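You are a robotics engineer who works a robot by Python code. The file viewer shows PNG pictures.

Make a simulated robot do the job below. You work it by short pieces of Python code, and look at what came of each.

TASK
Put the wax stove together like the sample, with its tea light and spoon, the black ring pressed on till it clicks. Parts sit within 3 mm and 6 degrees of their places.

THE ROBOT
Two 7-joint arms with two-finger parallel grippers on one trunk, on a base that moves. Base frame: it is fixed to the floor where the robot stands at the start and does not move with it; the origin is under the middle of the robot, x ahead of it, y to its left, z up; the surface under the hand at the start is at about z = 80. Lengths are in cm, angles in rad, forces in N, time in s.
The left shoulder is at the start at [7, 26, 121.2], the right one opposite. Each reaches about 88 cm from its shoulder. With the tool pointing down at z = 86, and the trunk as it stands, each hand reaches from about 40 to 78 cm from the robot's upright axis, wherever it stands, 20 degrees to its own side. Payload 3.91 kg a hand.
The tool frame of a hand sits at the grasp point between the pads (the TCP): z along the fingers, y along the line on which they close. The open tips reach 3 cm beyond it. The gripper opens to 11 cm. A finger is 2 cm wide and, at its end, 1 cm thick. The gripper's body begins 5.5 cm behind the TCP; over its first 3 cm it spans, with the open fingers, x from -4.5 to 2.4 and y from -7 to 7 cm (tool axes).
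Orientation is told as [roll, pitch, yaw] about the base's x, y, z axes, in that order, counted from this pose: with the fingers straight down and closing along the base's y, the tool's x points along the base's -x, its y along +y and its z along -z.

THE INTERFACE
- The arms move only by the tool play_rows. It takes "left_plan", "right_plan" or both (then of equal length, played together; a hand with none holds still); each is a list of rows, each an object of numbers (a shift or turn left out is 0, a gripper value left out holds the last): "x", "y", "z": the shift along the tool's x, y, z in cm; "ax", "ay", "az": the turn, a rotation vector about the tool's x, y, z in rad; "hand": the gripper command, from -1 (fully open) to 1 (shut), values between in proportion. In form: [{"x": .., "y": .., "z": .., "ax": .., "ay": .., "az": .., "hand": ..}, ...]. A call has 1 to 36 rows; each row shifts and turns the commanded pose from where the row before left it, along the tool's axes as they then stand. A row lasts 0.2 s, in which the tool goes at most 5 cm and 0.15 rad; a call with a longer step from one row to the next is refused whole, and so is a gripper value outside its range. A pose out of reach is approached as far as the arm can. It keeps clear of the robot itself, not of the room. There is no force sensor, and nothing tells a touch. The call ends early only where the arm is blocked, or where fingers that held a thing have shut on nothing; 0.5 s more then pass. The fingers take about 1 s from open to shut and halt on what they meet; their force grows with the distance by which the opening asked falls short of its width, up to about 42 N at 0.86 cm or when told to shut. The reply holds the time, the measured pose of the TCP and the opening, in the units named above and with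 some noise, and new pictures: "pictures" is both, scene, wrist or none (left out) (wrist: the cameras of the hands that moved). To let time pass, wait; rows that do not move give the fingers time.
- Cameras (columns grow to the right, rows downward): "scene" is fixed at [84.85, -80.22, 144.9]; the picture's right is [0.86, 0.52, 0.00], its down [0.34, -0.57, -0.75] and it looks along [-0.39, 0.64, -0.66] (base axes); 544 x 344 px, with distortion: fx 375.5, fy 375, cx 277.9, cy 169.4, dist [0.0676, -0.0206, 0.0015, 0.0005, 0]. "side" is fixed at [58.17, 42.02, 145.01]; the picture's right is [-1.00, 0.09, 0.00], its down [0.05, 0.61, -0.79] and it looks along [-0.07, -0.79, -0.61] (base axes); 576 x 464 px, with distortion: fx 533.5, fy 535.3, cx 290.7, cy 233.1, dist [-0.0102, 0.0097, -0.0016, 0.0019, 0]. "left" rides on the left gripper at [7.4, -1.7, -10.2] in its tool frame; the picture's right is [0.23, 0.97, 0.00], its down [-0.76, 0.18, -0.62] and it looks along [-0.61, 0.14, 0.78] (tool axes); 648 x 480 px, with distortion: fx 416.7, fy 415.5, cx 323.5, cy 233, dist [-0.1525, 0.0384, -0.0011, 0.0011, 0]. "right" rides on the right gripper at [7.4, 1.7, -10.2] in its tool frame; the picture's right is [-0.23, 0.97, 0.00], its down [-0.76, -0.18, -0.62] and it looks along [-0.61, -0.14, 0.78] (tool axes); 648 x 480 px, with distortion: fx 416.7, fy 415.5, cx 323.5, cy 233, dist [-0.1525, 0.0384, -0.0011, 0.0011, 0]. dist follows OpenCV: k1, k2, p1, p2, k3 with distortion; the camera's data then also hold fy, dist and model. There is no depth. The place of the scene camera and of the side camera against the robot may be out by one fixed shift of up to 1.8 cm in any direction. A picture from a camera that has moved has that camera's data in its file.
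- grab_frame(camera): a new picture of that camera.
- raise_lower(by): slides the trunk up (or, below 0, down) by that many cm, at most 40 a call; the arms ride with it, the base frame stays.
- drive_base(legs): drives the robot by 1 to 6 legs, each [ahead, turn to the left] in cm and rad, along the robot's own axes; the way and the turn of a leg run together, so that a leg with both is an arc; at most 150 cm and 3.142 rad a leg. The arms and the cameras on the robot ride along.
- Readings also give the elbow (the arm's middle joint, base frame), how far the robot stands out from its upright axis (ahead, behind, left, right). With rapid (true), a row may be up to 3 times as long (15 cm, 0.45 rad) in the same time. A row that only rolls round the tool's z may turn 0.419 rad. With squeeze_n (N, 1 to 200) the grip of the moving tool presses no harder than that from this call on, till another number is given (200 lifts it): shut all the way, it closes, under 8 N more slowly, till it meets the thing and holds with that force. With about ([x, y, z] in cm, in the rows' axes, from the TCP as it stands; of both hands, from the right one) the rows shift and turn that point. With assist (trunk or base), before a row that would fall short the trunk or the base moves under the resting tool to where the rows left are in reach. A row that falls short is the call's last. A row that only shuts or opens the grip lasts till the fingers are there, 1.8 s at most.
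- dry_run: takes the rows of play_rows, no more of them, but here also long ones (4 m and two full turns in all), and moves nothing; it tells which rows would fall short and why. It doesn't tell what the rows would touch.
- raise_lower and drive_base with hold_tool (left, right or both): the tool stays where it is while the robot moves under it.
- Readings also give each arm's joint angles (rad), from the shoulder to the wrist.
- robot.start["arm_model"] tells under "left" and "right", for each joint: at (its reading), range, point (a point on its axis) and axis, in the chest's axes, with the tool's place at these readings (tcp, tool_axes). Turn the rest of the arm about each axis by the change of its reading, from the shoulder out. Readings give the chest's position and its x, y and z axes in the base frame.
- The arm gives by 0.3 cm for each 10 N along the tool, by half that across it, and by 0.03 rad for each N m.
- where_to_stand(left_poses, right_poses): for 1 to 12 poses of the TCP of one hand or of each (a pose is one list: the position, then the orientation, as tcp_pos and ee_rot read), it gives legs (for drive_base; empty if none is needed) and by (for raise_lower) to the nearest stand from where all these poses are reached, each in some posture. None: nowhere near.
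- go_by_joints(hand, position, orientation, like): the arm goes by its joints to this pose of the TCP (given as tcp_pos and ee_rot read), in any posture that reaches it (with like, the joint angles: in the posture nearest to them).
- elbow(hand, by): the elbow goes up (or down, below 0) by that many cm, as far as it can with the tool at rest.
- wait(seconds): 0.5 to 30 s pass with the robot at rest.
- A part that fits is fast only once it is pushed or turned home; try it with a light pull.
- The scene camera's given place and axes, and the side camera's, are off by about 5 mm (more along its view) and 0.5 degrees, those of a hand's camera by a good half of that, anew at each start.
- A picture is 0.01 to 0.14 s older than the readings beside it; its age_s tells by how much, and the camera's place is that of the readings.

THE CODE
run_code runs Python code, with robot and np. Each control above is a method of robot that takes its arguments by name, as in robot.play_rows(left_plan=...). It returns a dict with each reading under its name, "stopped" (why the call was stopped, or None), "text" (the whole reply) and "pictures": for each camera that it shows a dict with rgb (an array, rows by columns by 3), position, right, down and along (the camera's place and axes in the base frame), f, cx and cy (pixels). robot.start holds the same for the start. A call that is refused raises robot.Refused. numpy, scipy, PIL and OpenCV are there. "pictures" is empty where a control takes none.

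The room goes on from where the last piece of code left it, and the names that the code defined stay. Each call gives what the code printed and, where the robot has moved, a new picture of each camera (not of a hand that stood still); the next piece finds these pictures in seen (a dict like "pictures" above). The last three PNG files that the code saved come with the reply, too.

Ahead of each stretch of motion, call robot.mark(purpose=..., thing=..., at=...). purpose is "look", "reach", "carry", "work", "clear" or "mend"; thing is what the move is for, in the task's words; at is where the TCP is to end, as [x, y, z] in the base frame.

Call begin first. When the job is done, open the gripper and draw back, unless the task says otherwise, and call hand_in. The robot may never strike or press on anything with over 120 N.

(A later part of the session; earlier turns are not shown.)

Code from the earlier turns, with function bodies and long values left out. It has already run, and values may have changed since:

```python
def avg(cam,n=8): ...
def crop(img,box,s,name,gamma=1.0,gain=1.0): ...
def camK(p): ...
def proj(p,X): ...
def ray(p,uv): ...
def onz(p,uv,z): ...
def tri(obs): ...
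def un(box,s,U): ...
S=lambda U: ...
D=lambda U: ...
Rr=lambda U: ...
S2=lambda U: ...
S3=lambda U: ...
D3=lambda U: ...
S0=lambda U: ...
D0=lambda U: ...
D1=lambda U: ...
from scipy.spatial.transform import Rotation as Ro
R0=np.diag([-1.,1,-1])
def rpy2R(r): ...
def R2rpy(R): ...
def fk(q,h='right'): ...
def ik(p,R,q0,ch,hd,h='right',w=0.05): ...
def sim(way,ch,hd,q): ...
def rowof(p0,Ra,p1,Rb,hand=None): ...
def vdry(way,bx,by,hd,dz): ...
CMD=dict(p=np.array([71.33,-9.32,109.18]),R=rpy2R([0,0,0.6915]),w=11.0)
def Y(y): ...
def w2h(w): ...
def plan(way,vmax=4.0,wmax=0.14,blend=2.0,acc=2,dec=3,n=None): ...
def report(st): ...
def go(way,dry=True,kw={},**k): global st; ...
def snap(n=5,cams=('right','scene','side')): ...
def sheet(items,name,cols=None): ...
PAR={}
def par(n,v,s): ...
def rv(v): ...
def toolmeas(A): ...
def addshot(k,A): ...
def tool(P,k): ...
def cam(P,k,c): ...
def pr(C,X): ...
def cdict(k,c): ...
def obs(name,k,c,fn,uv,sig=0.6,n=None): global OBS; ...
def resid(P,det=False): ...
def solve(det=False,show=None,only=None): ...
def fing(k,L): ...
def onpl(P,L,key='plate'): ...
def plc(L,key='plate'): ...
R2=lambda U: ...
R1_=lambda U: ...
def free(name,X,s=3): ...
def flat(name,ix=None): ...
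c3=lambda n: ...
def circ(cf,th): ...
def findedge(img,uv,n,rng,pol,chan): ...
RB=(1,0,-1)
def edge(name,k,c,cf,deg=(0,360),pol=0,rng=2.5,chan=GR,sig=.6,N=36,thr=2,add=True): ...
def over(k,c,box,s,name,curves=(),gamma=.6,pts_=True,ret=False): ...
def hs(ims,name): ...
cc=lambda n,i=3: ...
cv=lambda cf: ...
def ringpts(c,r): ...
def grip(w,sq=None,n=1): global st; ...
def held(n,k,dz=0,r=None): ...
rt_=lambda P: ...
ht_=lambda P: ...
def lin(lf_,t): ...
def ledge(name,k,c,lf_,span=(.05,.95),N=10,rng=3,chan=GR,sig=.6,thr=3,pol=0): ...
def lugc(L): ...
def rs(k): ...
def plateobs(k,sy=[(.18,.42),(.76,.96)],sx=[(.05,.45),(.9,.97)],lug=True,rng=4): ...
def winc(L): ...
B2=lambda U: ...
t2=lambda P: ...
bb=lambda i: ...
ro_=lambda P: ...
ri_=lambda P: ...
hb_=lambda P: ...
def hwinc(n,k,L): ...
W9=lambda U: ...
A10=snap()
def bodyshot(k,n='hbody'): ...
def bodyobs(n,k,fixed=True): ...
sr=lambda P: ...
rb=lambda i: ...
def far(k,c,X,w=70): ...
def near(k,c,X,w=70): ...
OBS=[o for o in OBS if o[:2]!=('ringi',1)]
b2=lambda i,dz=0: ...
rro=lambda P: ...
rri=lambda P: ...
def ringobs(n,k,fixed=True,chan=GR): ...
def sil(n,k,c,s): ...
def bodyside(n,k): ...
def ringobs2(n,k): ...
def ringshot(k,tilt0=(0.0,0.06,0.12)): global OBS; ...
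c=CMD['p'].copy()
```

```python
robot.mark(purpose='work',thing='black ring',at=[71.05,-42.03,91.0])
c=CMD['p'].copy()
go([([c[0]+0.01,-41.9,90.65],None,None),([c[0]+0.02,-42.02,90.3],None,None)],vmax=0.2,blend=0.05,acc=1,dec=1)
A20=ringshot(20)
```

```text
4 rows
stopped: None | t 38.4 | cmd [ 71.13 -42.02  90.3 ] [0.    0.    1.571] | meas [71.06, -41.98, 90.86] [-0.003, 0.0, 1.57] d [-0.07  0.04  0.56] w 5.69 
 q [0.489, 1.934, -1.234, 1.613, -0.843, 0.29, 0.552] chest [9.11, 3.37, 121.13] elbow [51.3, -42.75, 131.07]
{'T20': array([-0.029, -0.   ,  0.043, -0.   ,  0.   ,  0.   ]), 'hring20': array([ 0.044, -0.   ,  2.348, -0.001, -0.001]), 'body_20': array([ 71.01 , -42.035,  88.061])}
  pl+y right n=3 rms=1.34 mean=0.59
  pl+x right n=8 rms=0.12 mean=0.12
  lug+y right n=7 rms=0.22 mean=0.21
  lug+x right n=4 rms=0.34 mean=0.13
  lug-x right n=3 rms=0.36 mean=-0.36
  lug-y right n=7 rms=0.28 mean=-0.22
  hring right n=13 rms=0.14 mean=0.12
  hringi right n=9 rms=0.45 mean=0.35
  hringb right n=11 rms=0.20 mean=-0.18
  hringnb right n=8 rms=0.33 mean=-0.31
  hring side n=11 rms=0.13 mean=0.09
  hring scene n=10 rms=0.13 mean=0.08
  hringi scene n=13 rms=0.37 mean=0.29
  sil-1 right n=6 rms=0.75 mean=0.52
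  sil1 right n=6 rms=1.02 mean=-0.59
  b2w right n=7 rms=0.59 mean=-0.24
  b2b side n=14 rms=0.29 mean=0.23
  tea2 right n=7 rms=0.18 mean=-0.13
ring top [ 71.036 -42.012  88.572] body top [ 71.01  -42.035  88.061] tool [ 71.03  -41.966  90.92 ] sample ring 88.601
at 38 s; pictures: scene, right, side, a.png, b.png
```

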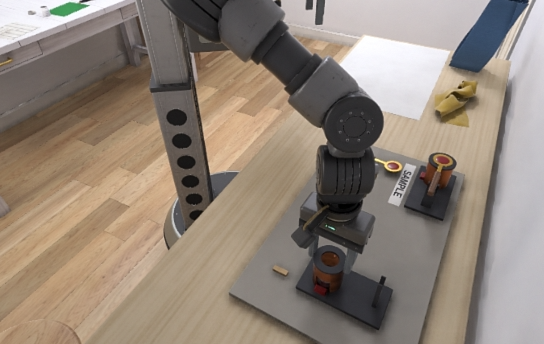

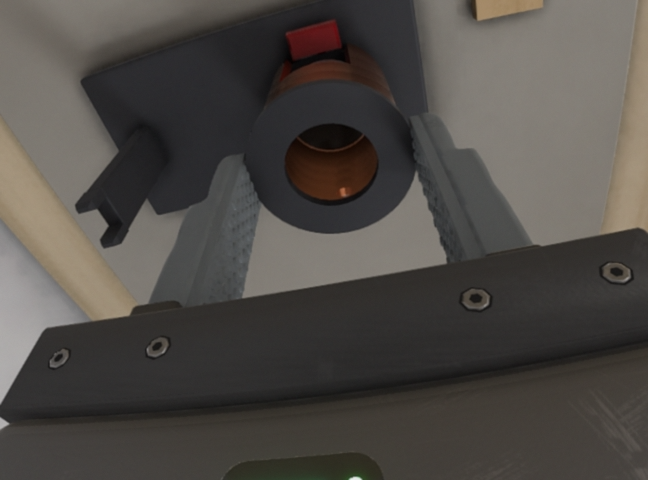

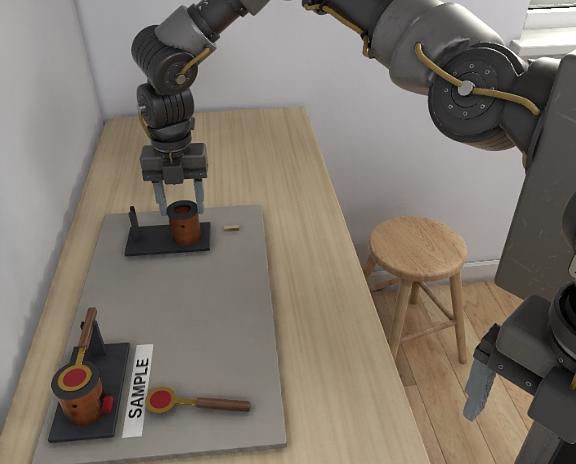

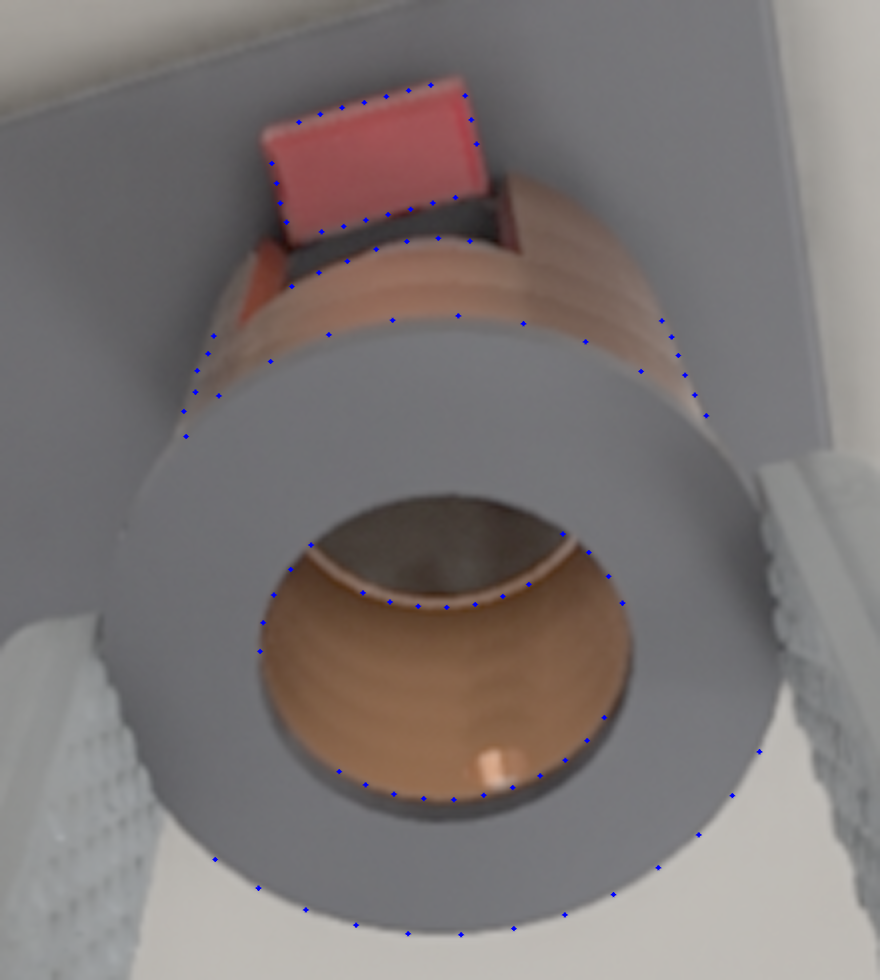

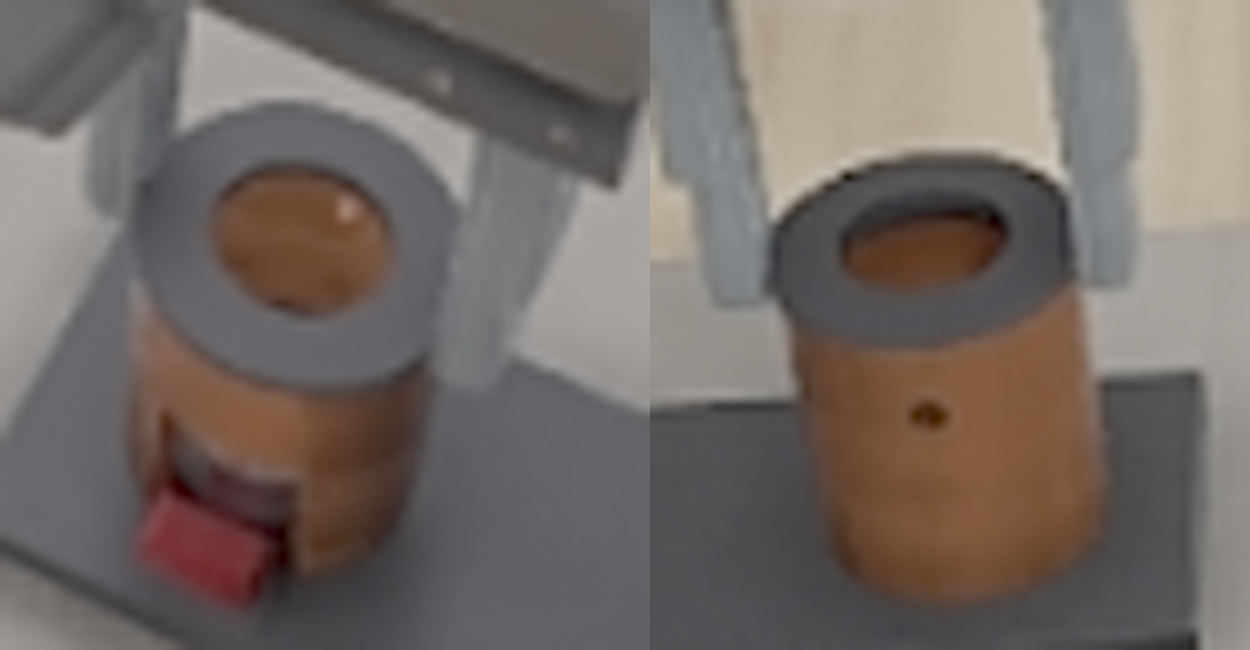

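```python
c=CMD['p'].copy()
go([([c[0],-42.06,89.9],None,None)],vmax=0.2,acc=1,dec=1)
A21=ringshot(21,(0.0,))
zt=tool(PAR,21)[0][2]
robot.mark(purpose='work',thing='black ring (light pull to check the click)',at=[71.05,-42.03,float(zt+0.3)])
go([([c[0]-0.02,-42.03,zt+0.36],None,None)],vmax=0.35,acc=1,dec=2)
PAR['hring']=PAR['hring21'].copy();PAR['body2'][2]+=0.15
A22=ringshot(22,(0.0,));PAR['body2'][2]-=0.15
sheet([(A21['side']['rgb'],(160,195,215,255),11,.6),(A22['side']['rgb'],(160,195,215,255),11,.6)],'b.png')
sheet([(A21['scene']['rgb'],(300,240,355,300),11,.6),(A22['scene']['rgb'],(300,240,355,300),11,.6)],'c.png')
```

```text
3 rows
stopped: None | t 39.2 | cmd [ 71.13 -42.06  89.9 ] [0.    0.    1.571] | meas [70.94, -42.0, 90.68] [-0.004, 0.004, 1.567] d [-0.19  0.06  0.78] w 5.76 
 q [0.489, 1.93, -1.239, 1.613, -0.836, 0.284, 0.553] chest [8.97, 3.45, 121.19] elbow [51.4, -42.92, 131.01]
{'T21': array([ 0.046, -0.004,  0.108, -0.   , -0.   ,  0.   ]), 'hring21': array([ 0.053, -0.005,  2.253, -0.006, -0.005]), 'body_21': array([ 71.017, -42.037,  88.076])}
  pl+y right n=3 rms=1.86 mean=0.89
  pl+x right n=8 rms=0.11 mean=-0.04
  lug+y right n=7 rms=0.25 mean=0.21
  lug+x right n=4 rms=0.32 mean=0.31
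  lug-x right n=3 rms=0.43 mean=-0.42
  lug-y right n=7 rms=0.30 mean=-0.19
  hring right n=13 rms=0.13 mean=0.09
  hringi right n=9 rms=0.36 mean=0.26
  hringb right n=11 rms=0.50 mean=-0.12
  hringnb right n=8 rms=0.31 mean=-0.25
  hring side n=11 rms=0.15 mean=0.11
  hring scene n=10 rms=0.14 mean=0.09
  hringi scene n=13 rms=0.37 mean=0.31
  sil-1 right n=6 rms=0.36 mean=0.28
  sil1 right n=6 rms=0.91 mean=-0.35
  b2w right n=7 rms=0.62 mean=-0.14
  b2b side n=14 rms=0.22 mean=0.15
  tea2 right n=7 rms=0.22 mean=-0.19
ring top [ 71.047 -42.014  88.58 ] body top [ 71.017 -42.037  88.076] tool [ 71.03  -41.951  90.833] sample ring 88.601
5 rows
stopped: None | t 40.7 | cmd [ 71.11 -42.03  91.19] [0.    0.    1.571] | meas [71.04, -42.08, 91.06] [0.003, 0.0, 1.568] d [-0.07 -0.05 -0.13] w 5.73 
 q [0.487, 1.941, -1.229, 1.62, -0.848, 0.293, 0.552] chest [9.23, 3.16, 121.13] elbow [51.14, -42.65, 131.27]
{'T22': array([ 0.04 ,  0.039,  0.057, -0.   , -0.   ,  0.   ]), 'hring22': array([ 0.041, -0.002,  2.225, -0.004, -0.009]), 'body_22': array([ 71.054, -42.132,  88.369])}
  pl+y right n=3 rms=1.52 mean=0.71
  pl+x right n=8 rms=0.06 mean=-0.01
  lug+y right n=7 rms=0.20 mean=0.14
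  lug+x right n=4 rms=0.26 mean=0.17
  lug-x right n=3 rms=0.36 mean=-0.36
  lug-y right n=7 rms=0.26 mean=-0.14
  hring right n=13 rms=0.17 mean=0.09
  hringi right n=9 rms=0.32 mean=0.19
  hringb right n=11 rms=0.20 mean=-0.17
  hringnb right n=8 rms=0.23 mean=-0.21
  hring side n=11 rms=0.16 mean=0.12
  hring scene n=10 rms=0.23 mean=0.13
  hringi scene n=13 rms=0.25 mean=0.22
  sil-1 right n=6 rms=0.37 mean=0.27
  sil1 right n=5 rms=0.80 mean=-0.25
  b2w right n=7 rms=0.69 mean=-0.14
  b2b side n=14 rms=0.20 mean=0.13
  tea2 right n=7 rms=0.18 mean=-0.12
ring top [ 71.105 -42.107  88.869] body top [ 71.054 -42.132  88.369] tool [ 71.107 -42.063  91.093] sample ring 88.601
at 41 s; pictures: scene, side, a.png, b.png, c.png
```

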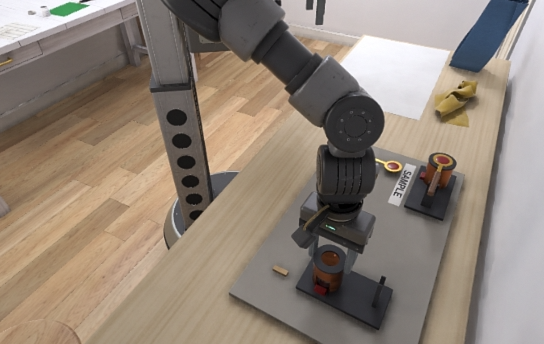

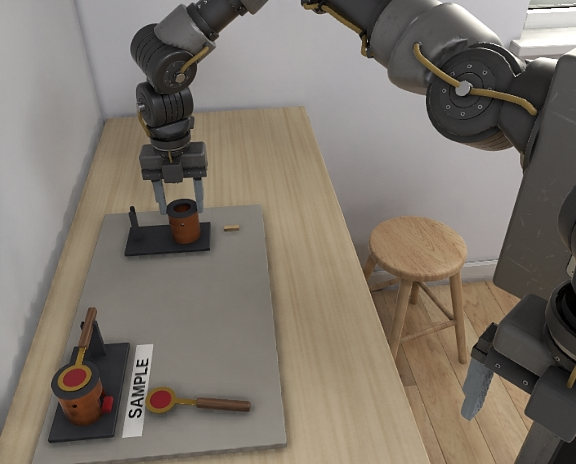

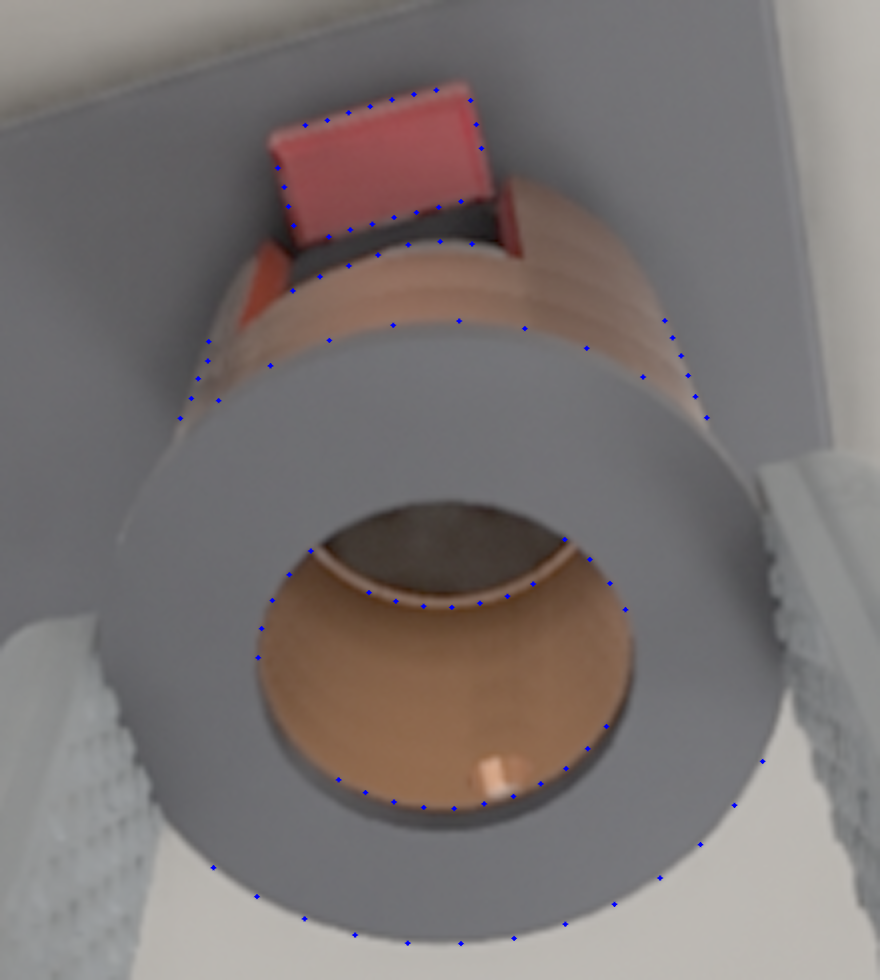

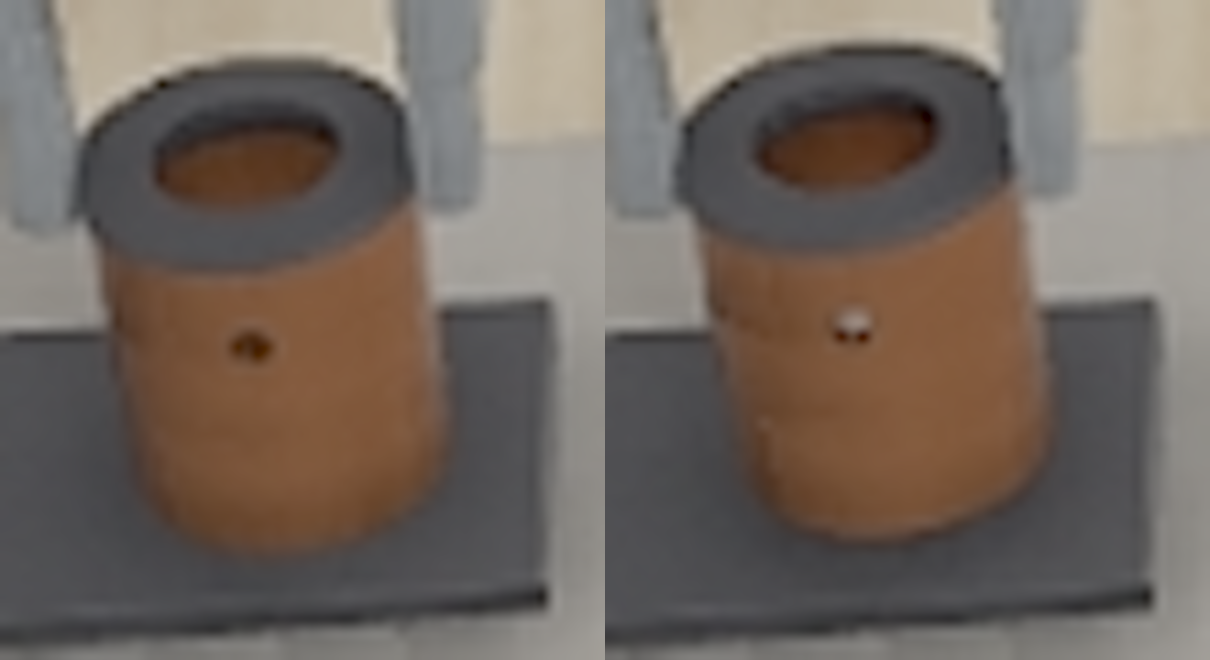

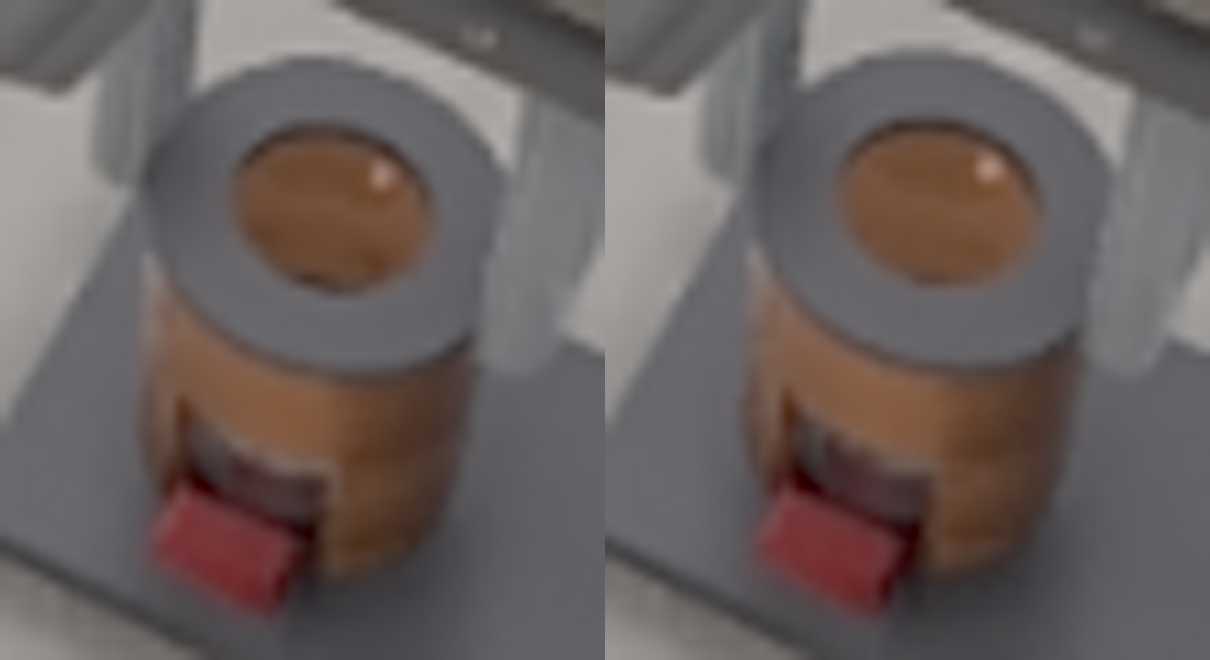

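```python
c=CMD['p'].copy()
robot.mark(purpose='carry',thing='stove body with black ring',at=[71.05,-42.02,90.8])
go([([c[0],-42.02,90.62],None,None)],vmax=0.3,acc=1,dec=1)
A23=ringshot(23,(0.0,))
crop(A10['right']['rgb'],(45,195,125,285),10,'c.png',.4)
```

```text
3 rows
stopped: None | t 41.8 | cmd [ 71.11 -42.02  90.62] [0.    0.    1.571] | meas [71.11, -42.08, 90.81] [-0.003, 0.002, 1.568] d [-0.   -0.06  0.19] w 5.73 
 q [0.489, 1.934, -1.234, 1.618, -0.84, 0.284, 0.555] chest [9.17, 3.16, 121.23] elbow [51.13, -43.0, 131.38]
{'T23': array([-0.077,  0.019,  0.008, -0.001,  0.   , -0.   ]), 'hring23': array([ 0.051, -0.001,  2.203, -0.005, -0.005]), 'body_23': array([ 71.054, -42.066,  88.095])}
  pl+y right n=2 rms=0.36 mean=-0.36
  pl+x right n=8 rms=0.05 mean=0.03
  lug+y right n=7 rms=0.25 mean=0.24
  lug+x right n=4 rms=0.53 mean=0.21
  lug-x right n=3 rms=0.31 mean=-0.28
  lug-y right n=7 rms=0.38 mean=-0.20
  hring right n=13 rms=0.18 mean=0.13
  hringi right n=9 rms=0.30 mean=0.23
  hringb right n=11 rms=0.21 mean=-0.19
  hringnb right n=8 rms=0.26 mean=-0.25
  hring side n=11 rms=0.14 mean=0.12
  hring scene n=10 rms=0.15 mean=0.08
  hringi scene n=13 rms=0.43 mean=0.35
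  sil-1 right n=6 rms=0.39 mean=0.32
  sil1 right n=6 rms=1.08 mean=-0.50
  b2w right n=7 rms=0.54 mean=-0.17
  b2b side n=14 rms=0.23 mean=0.17
  tea2 right n=7 rms=0.16 mean=-0.09
ring top [ 71.086 -42.049  88.579] body top [ 71.054 -42.066  88.095] tool [ 71.079 -41.994  90.782] sample ring 88.601
at 42 s; pictures: scene, right, side, a.png, b.png, c.png
```

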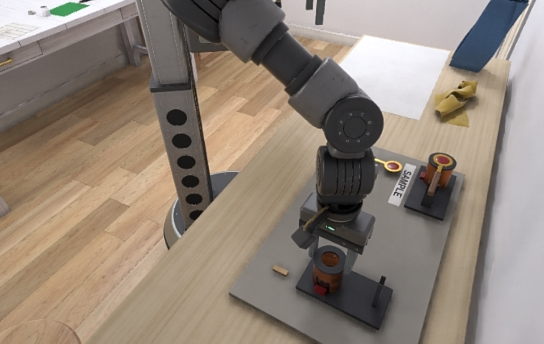

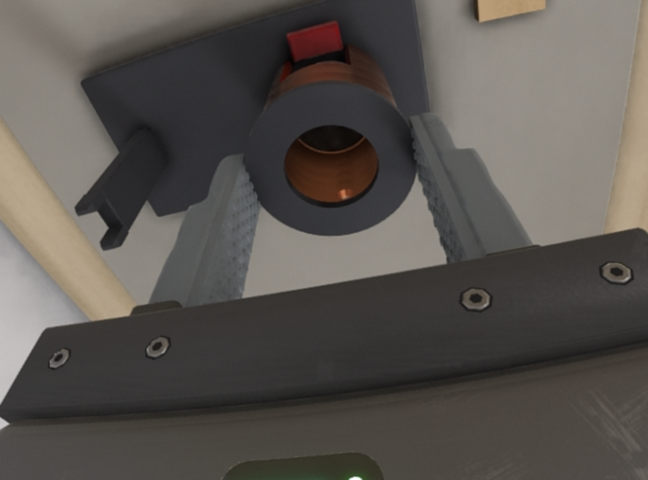

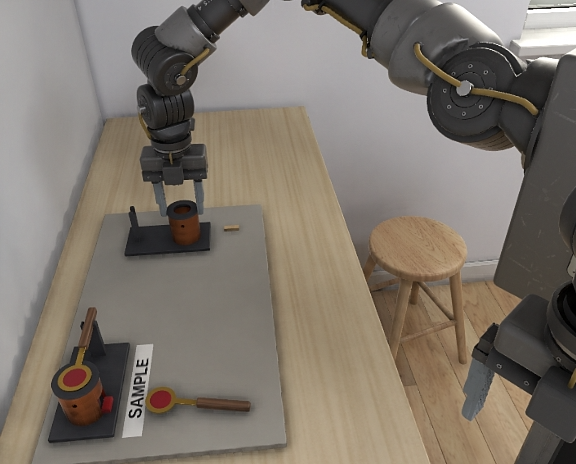

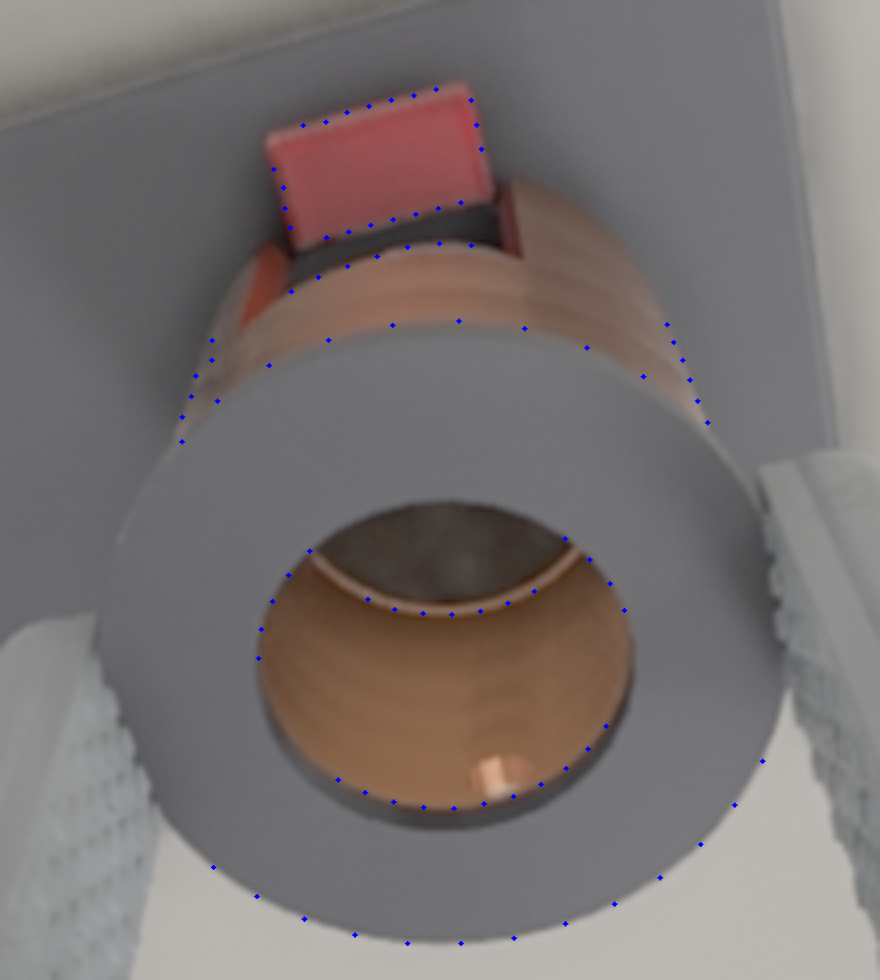

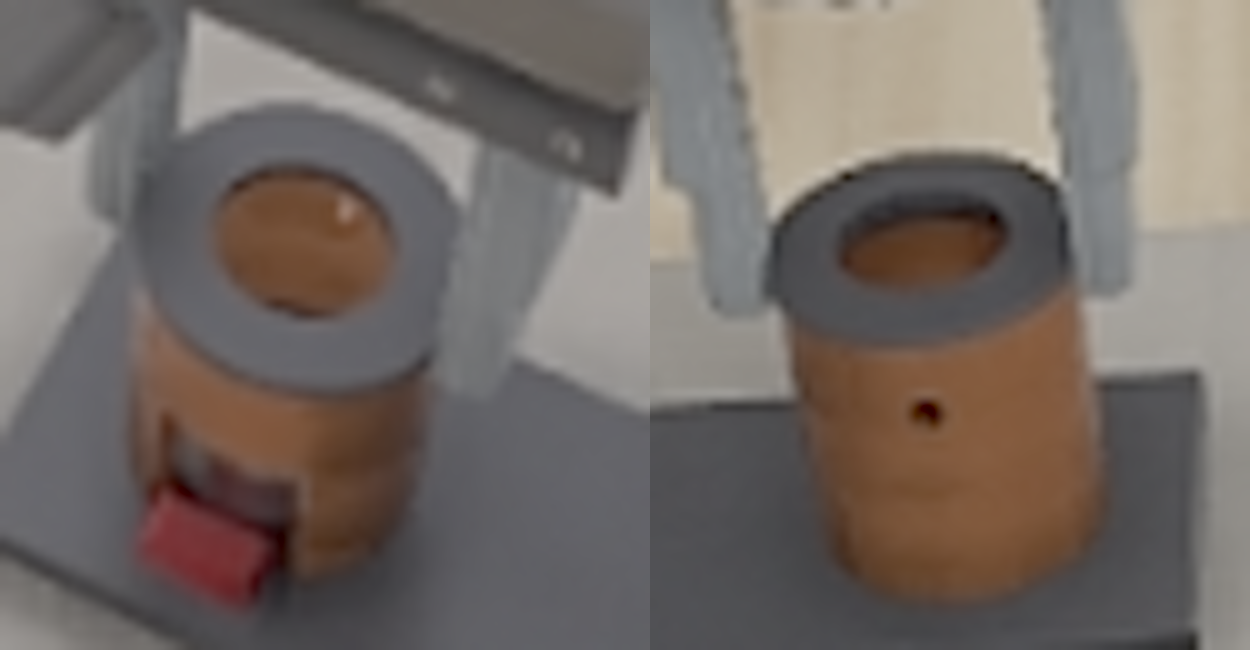

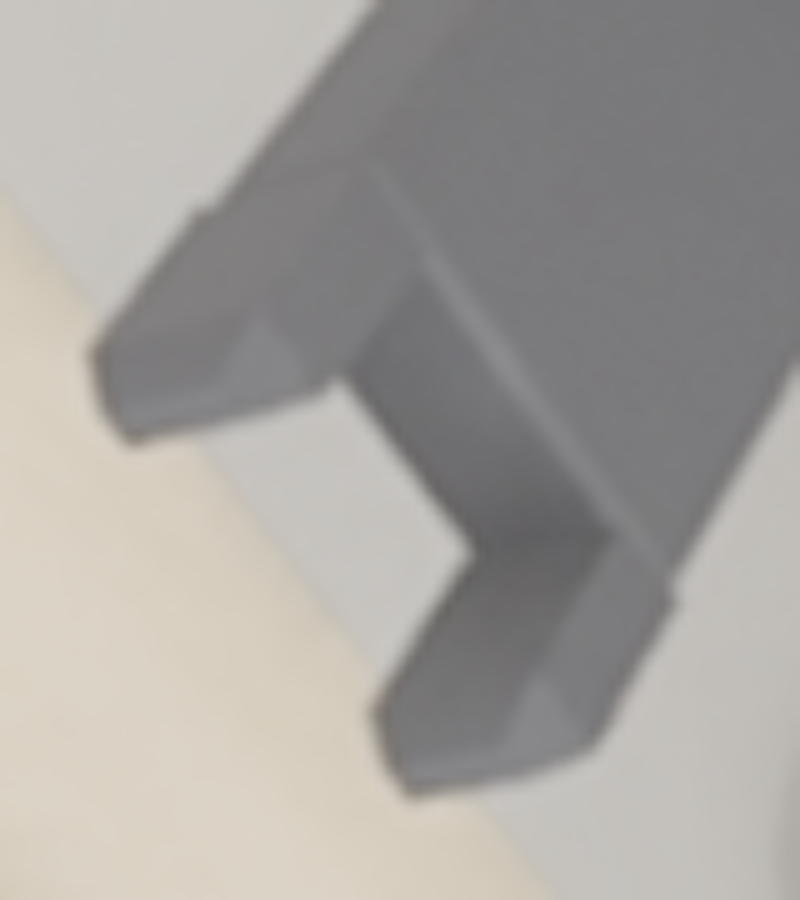

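```python
OBS_ALL=list(OBS)
OBS=[o for o in OBS if o[1]<16]
par('fork',[5.8,0.3,0.7,5.8,0.0,7.0],[1,.3,.3,1,.03,1])
def forkp(L): return lambda P:onpl(P,[[P['fork'][0]+a*P['fork'][1],P['fork'][4]+b*(P['fork'][2]+(.2 if z else 0)),P['fork'][5 if z else 3]] for a,b,z in L])
F10=lambda U:un((45,195),10,U);F5=lambda U:un((0,150),6,U)
obs('fork',10,'right',forkp([(1,1,0),(-1,1,0),(-1,-1,0),(1,-1,1),(1,1,1)]),[F10((478,553)),F10((617,533)),F10((425,265)),F10((128,447)),F10((408,802))],.7)
obs('fork',5,'right',forkp([(1,1,0),(-1,1,0),(-1,-1,0),(1,-1,1)]),[F5((383,897)),F5((472,885)),F5((335,722)),F5((118,864))],.7)
obs('fork',2,'right',forkp([(1,1,0),(1,-1,1),(1,1,1)]),[R2((162,858)),R2((60,816)),R2((137,919))],.7)
solve(only=['fork']);print('slot bottom',forkp([(0,0,0),(0,0,1)])(PAR).round(2))
# spoon: origin at the bowl's top centre, local x toward the handle
par('spoon',[72.0,-4.45,82.6,np.pi-0.12,0.05],[1,1,1,.3,.2]);par('sspoon',[82.1,-4.3,88.8,-1.553,0],[1,1,1,.1,.1]);par('sdim',[1.44,2.08,5.2,12.3,0.6,-0.1],[.3,.3,1,1,.2,.4])
def sframe(n): return lambda P:(P[n][:3],rv([0,0,P[n][3]])@rv([0,P[n][4],0]))
def scirc(fr,i): return lambda P:(fr(P)[0],P['sdim'][i],fr(P)[1])
def saxis(fr):
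    def f(P):
        o,R=fr(P);d=P['sdim'];return o+R@[d[2],0,d[5]],o+R@[d[3],0,d[5]]
    return f
def ssil(fr,k,c,s):
    def f(P):
        a,b=saxis(fr)(P);n=np.cross(b-a,cam(P,k,c)[3]-a);n=n/np.linalg.norm(n)*P['sdim'][4]*s;return a+n,b+n
    return f
fs,fss=sframe('spoon'),sframe('sspoon')
E1=lambda U:un((135,370),9,U);E2=lambda U:un((335,135),14,U)
ends=lambda fr:(lambda P:np.array(saxis(fr)(P)))
obs('sp_e',0,'side',ends(fs),[E1((558,292)),E1((1036,330))],.7);obs('sp_e',0,'scene',ends(fs),[E2((553,337)),E2((203,208))],.7)
obs('ssp_e',1,'right',ends(fss),[R1_((498,765)),R1_((72,603))],.7);obs('ssp_e',0,'side',ends(fss),[D3((383,437)),D3((460,120))],1)
for it in range(3):
    for k,c in [(0,'scene'),(0,'side'),(1,'right')]:
        for n,fr in(('sp',fs),('ssp',fss)):
            edge(n+'_w',k,c,scirc(fr,0),pol=1,chan=(0,1,-1),thr=8)
            edge(n+'_r',k,c,scirc(fr,1),pol=-1,chan=(0,1,-1),thr=8,deg=(30,335),sig=1,rng=2)
            if not(n=='sp' and k==1):
                for s in(-1,1): ledge(n+'_h%d'%s,k,c,ssil(fr,k,c,s),span=(.08,.92),N=14,chan=RB,thr=3,rng=2)
    solve(only=['spoon','sspoon','sdim'],show=None if it==2 else [])
print('loose axis',np.round(saxis(fs)(PAR),2),'sample axis',np.round(saxis(fss)(PAR),2))
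cur=lambda fr,k,c:[cv(scirc(fr,0)),cv(scirc(fr,1))]+[np.array(ssil(fr,k,c,s)(PAR)) for s in(-1,1)]
over(0,'side',(40,295,265,435),6,'a.png',cur(fs,0,'side')+cur(fss,0,'side'),pts_=False)
over(0,'scene',(335,135,470,205),9,'b.png',cur(fs,0,'scene')+cur(fss,0,'scene'),pts_=False)
```

```text
fork [5.802 0.318 0.656 6.001 0.01  7.103] +- [0.042 0.012 0.009 0.041 0.026 0.04 ]
slot bottom [[ 80.33 -41.95  88.09]
 [ 80.33 -41.95  89.19]]
spoon [71.977 -4.503 82.642  3.006  0.046] +- [0.01  0.009 0.019 0.003 0.007]
sspoon [82.109 -4.322 88.813 -1.55   0.003] +- [0.011 0.01  0.016 0.003 0.007]
sdim [ 1.444  2.108  5.013 12.421  0.679 -0.162] +- [0.005 0.01  0.048 0.047 0.008 0.054]
loose axis [[67.02 -3.83 82.25]
 [59.69 -2.83 81.9 ]] sample axis [[ 82.21  -9.33  88.64]
 [ 82.37 -16.74  88.61]]
at 42 s; pictures: a.png, b.png
```

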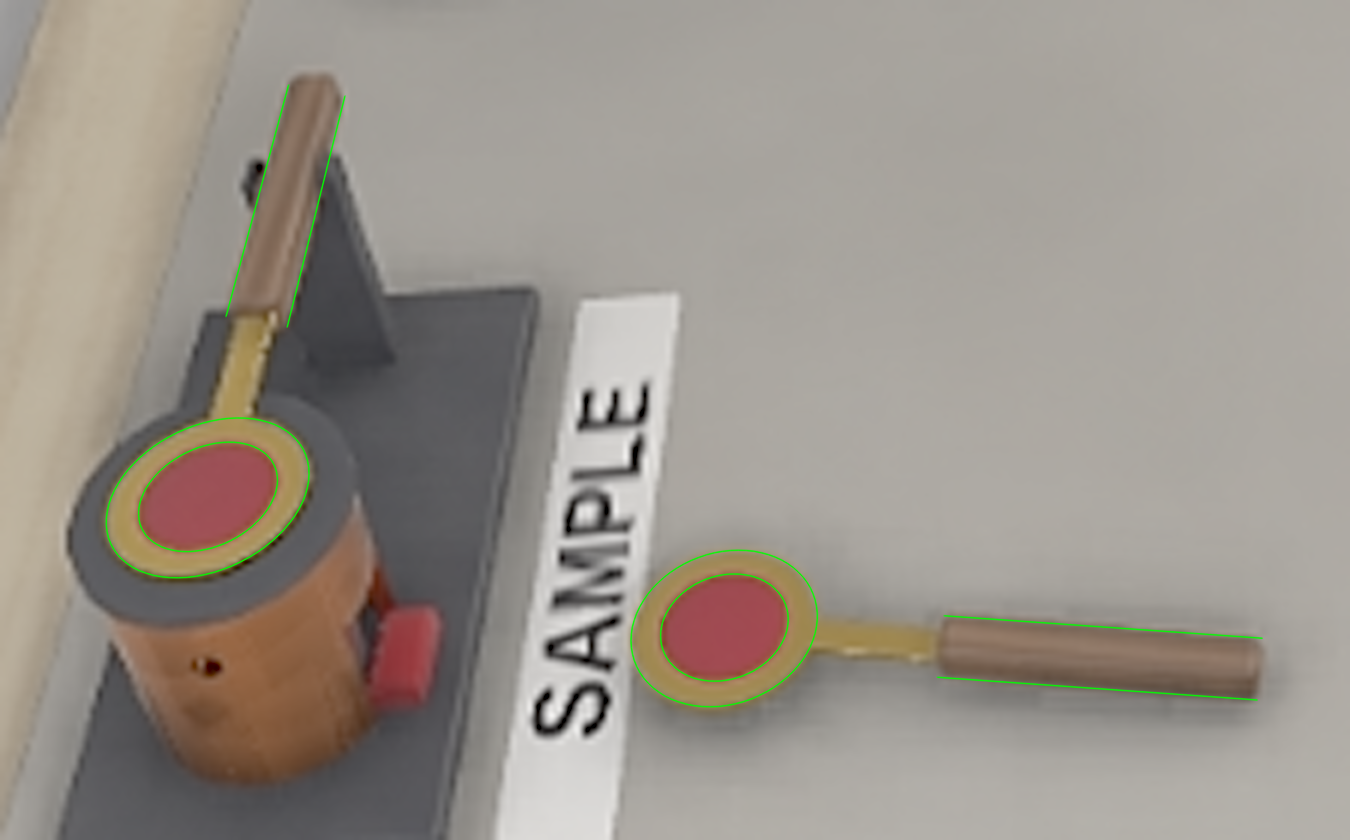

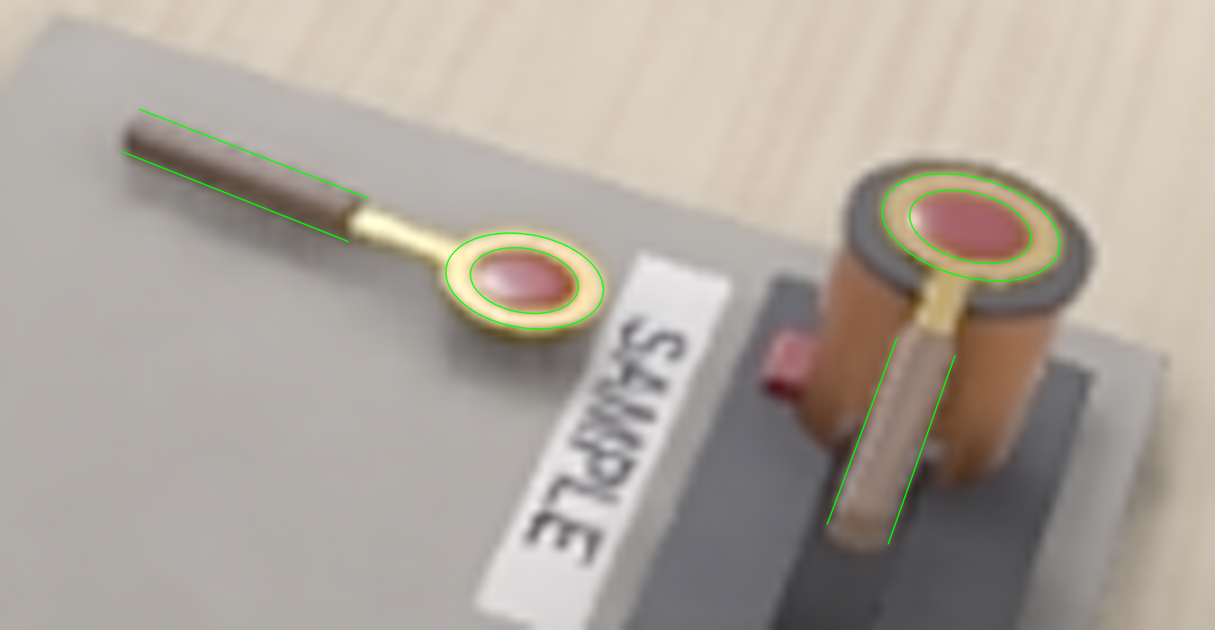

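```python
SG=6.4
Rs=rpy2R([0,0.05,3.006]);o,Rsp=fs(PAR)
ax_=o+rv([0,0,3.006])@rv([0,0.05,0])@[SG,0,-0.16];gp=ax_-Rs@[0,0,2.38]+[0.08,-0.05,0.03];print(ax_.round(2),gp.round(2))
c=CMD['p'].copy()
way1=[([c[0],c[1],94.0],None,7.0),(gp+[0,0,7.5],Rs,3.6),(gp,None,3.6)]
pl=np.array([71.07+SG,-42.06+SG*0.012,91.03])
way2=[(gp+[0,0,10.5],None,None),(pl+[0,0,4],Y(1.5),None)]
w0=CMD['w'];CMD['w']=7.4;rows,poses=plan(way1,vmax=4.4,wmax=.145,blend=[1.8,5],dec=4);CMD['w']=w0
ex=[];p0,Ra=poses[-1][:2]
for p1,Rb in [(gp+[0,0,8],Rs),((gp+pl)/2+[0,0,8],Y(1.5)),(pl+[0,0,4],Y(0.015)),(pl,Y(0.015))]:
    ex.append(rowof(p0,Ra,p1,Rb));p0,Ra=p1,Rb
r=robot.dry_run(right_plan=rows+ex);print(len(rows),r['text'])
print(np.array([q[0] for q in poses]).round(1))
if 'every row' in r['text']:
    robot.mark(purpose='clear',thing='black ring',at=[float(c[0]),float(c[1]),94.0])
    grip(7.4)
    robot.mark(purpose='reach',thing='spoon',at=[float(x) for x in gp])
    go(way1,vmax=4.4,wmax=.145,blend=[1.8,5],dec=4)
    A24=snap();addshot(24,A24);par('T24',np.zeros(6),[.07]*3+[.001]*3)
    over(24,'right',(130,0,530,300),3,'a.png',cur(fs,24,'right'),gamma=.6)
```

```text
[65.65 -3.64 82.16] [65.61 -3.67 84.57]
15 every row is in reach
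[[ 71.1 -42.   92.3]
 [ 70.8 -40.2  93.9]
 [ 70.3 -36.4  93.7]
 [ 69.8 -32.6  93.5]
 [ 69.2 -28.8  93.3]
 [ 68.7 -25.1  93.1]
 [ 68.1 -21.3  93. ]
 [ 67.6 -17.5  92.8]
 [ 67.1 -13.8  92.6]
 [ 66.5 -10.   92.4]
 [ 66.   -6.5  91.9]
 [ 65.7  -4.4  90.2]
 [ 65.6  -3.7  87.4]
 [ 65.6  -3.7  85.5]
 [ 65.6  -3.7  84.6]]
stopped: None | t 42.8 | cmd [ 71.11 -42.02  90.62] [0.    0.    1.571] | meas [70.95, -42.06, 90.71] [-0.003, 0.002, 1.568] d [-0.16 -0.04  0.09] w 7.43 
 q [0.489, 1.934, -1.239, 1.62, -0.836, 0.284, 0.557] chest [9.19, 3.17, 121.22] elbow [51.41, -43.11, 131.27]
15 rows
stopped: None | t 46.8 | cmd [65.61 -3.67 84.57] [0.    0.05  3.006] | meas [65.45, -3.53, 84.43] [-0.003, 0.049, 3.006] d [-0.16  0.14 -0.14] w 3.53 
 q [-1.152, 2.274, 0.412, 2.138, -0.731, -0.209, 0.295] chest [9.24, 3.24, 121.08] elbow [67.85, -18.04, 128.64]
at 47 s; pictures: scene, right, side, a.png
```

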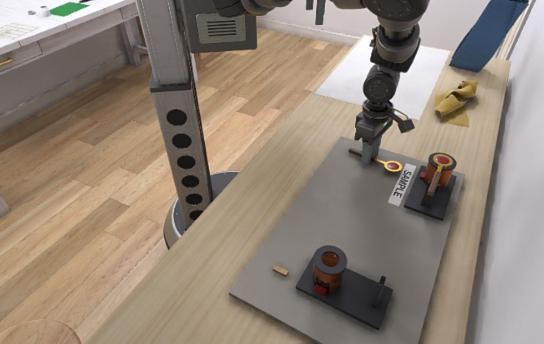

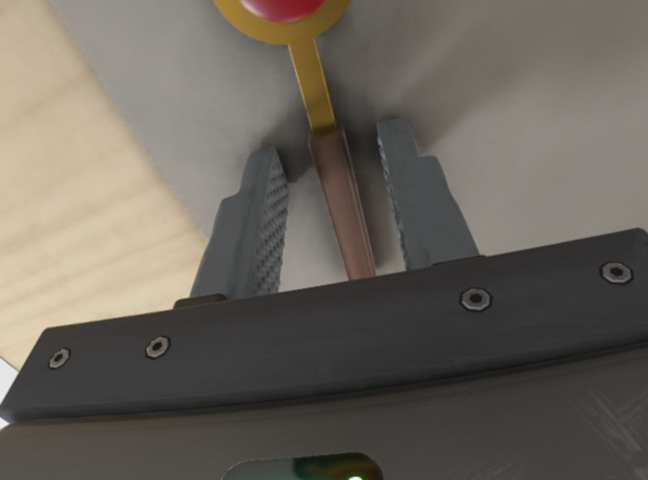

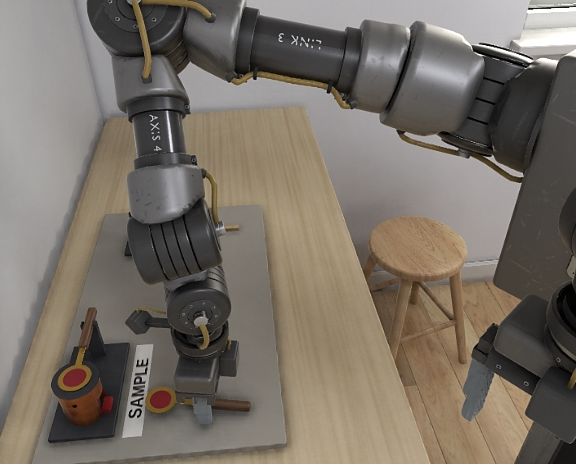

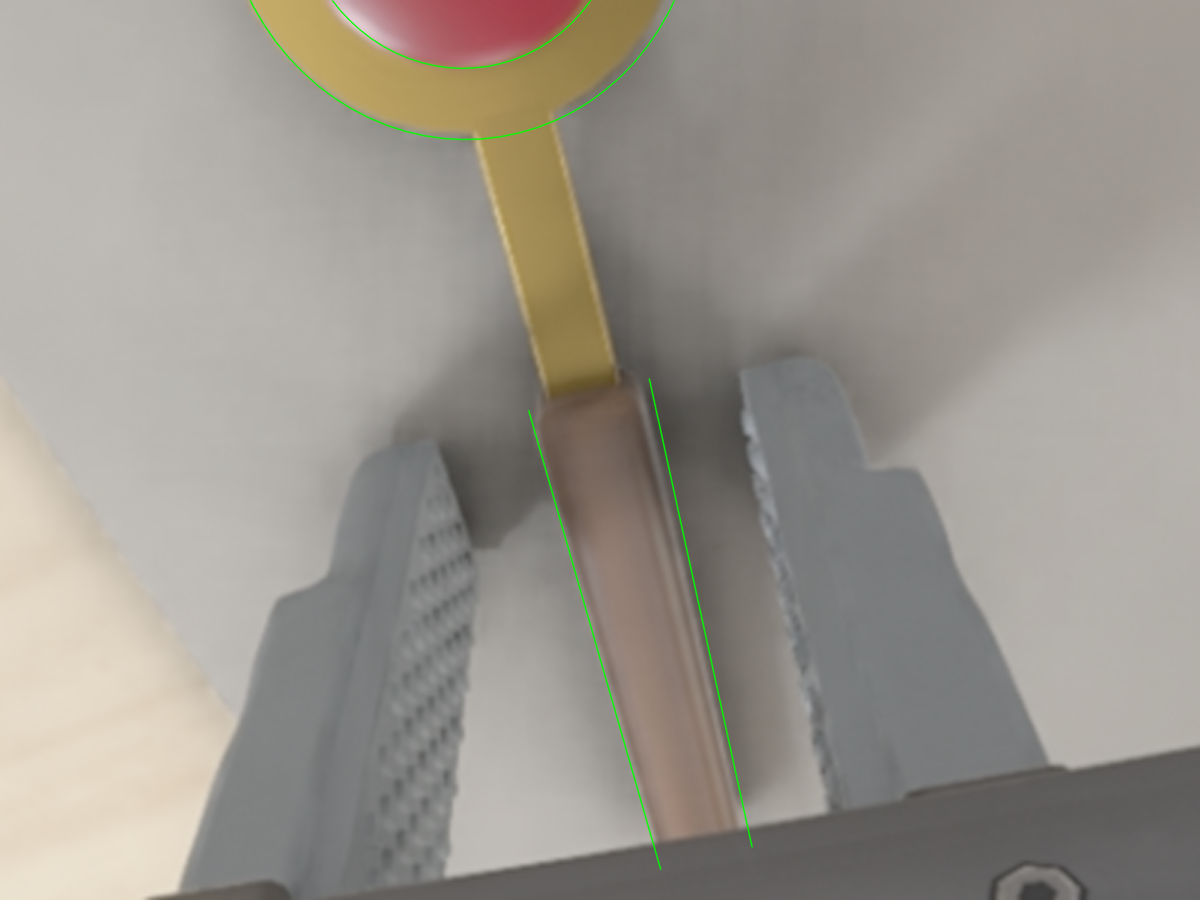

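```python
grip(0,25)
A25=snap();addshot(25,A25);par('T25',np.zeros(6),[.07]*3+[.001]*3)
par('hsp',[6.4,0,2.2,0,0,0],[.5,.3,.3,.02,.03,.03]);par('hw',0.6,.1)
def hfr(n,k):
    def f(P):
        p,R=tool(P,k);return p+R@P[n][:3],R@rv(P[n][3:])@R0
    return f
def ssilw(fr,k,s):
    def f(P):
        a,b=saxis(fr)(P);n=np.cross(b-a,cam(P,k,'right')[3]-a);n=n/np.linalg.norm(n)*P['hw'][0]*s;return a+n,b+n
    return f
GB=(0,1,-1)
def spoonobs(fr,k,cams=('scene','side'),hspan=(.5,.92),wspan=(.08,.8),wrist=True):
    if wrist:
        edge('w',k,'right',scirc(fr,0),pol=1,chan=GB,thr=5,deg=(-70,70),rng=4);edge('r',k,'right',scirc(fr,1),pol=-1,chan=GB,thr=5,deg=[(-80,-18),(20,80)],rng=4)
        for s in(-1,1): ledge('h%d'%s,k,'right',ssilw(fr,k,s),span=wspan,N=14,chan=RB,thr=1,rng=4,sig=1)
    for c in cams:
        edge('w',k,c,scirc(fr,0),pol=1,chan=GB,thr=8,rng=2);edge('r',k,c,scirc(fr,1),pol=-1,chan=GB,thr=8,deg=(30,335),sig=1,rng=2)
        for s in(-1,1): ledge('h%d'%s,k,c,ssil(fr,k,c,s),span=hspan,N=14,chan=RB,thr=3,rng=2)
for it in range(3):
    spoonobs(hfr('hsp',25),25);solve(only=['hsp','hw','T25'],show=None if it==2 else [])
rs(25);o,R=hfr('hsp',25)(PAR);print(o.round(2),Ro.from_matrix(R).as_euler('xyz').round(3),tool(PAR,25)[0].round(2))
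par('ring2',[71.08,-42.05,88.6],[1,1,.02]);r2=lambda i,dz=0:(lambda P:(P['ring2']+[0,0,dz],P['ring'][i]))
for it in range(2):
    edge('ring2',25,'scene',r2(3),pol=1,deg=(30,130),thr=8,rng=2);edge('ring2i',25,'scene',r2(4),pol=-1,chan=RB,deg=(220,350),thr=4,rng=2);edge('ring2b',25,'scene',r2(3,-.4),pol=1,chan=RB,deg=(240,340),thr=4,rng=2)
    solve(only=['ring2'],show=None if it else [])
over(25,'right',(130,0,530,300),3,'a.png',[],gamma=.6)
```

```text
stopped: None | t 48.1 | cmd [65.61 -3.67 84.57] [0.    0.05  3.006] | meas [65.5, -3.55, 84.47] [-0.003, 0.049, 3.006] d [-0.11  0.12 -0.1 ] w 1.08 
 q [-1.15, 2.272, 0.412, 2.135, -0.731, -0.204, 0.291] chest [9.21, 3.24, 121.08] elbow [67.86, -18.47, 128.82]
no edge h1 25 scene
no edge h1 25 scene
hsp [ 6.385 -0.045  2.346 -0.032  0.001  0.003] +- [0.013 0.011 0.054 0.012 0.004 0.002]
hw [0.587] +- [0.016]
T25 [-0.05  -0.121  0.163 -0.    -0.     0.   ] +- [0.019 0.022 0.054 0.001 0.001 0.001]
  h1 scene n=1 rms=0.02 mean=0.02
  w right n=12 rms=0.65 mean=-0.60
  r right n=11 rms=0.84 mean=0.78
  h-1 right n=2 rms=2.03 mean=1.11
  h1 right n=10 rms=0.38 mean=0.11
  w scene n=36 rms=0.50 mean=0.48
  r scene n=31 rms=0.59 mean=-0.51
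  h-1 scene n=6 rms=0.29 mean=-0.20
  w side n=36 rms=0.10 mean=-0.01
  r side n=31 rms=0.22 mean=0.09
  h-1 side n=6 rms=0.16 mean=-0.09
  h1 side n=6 rms=0.28 mean=-0.19
[71.99 -4.46 82.61] [0.03  0.049 3.003] [65.55 -3.64 84.65]
ring2 [ 71.073 -42.025  88.599] +- [0.037 0.029 0.02 ]
at 48 s; pictures: scene, right, side, a.png
```

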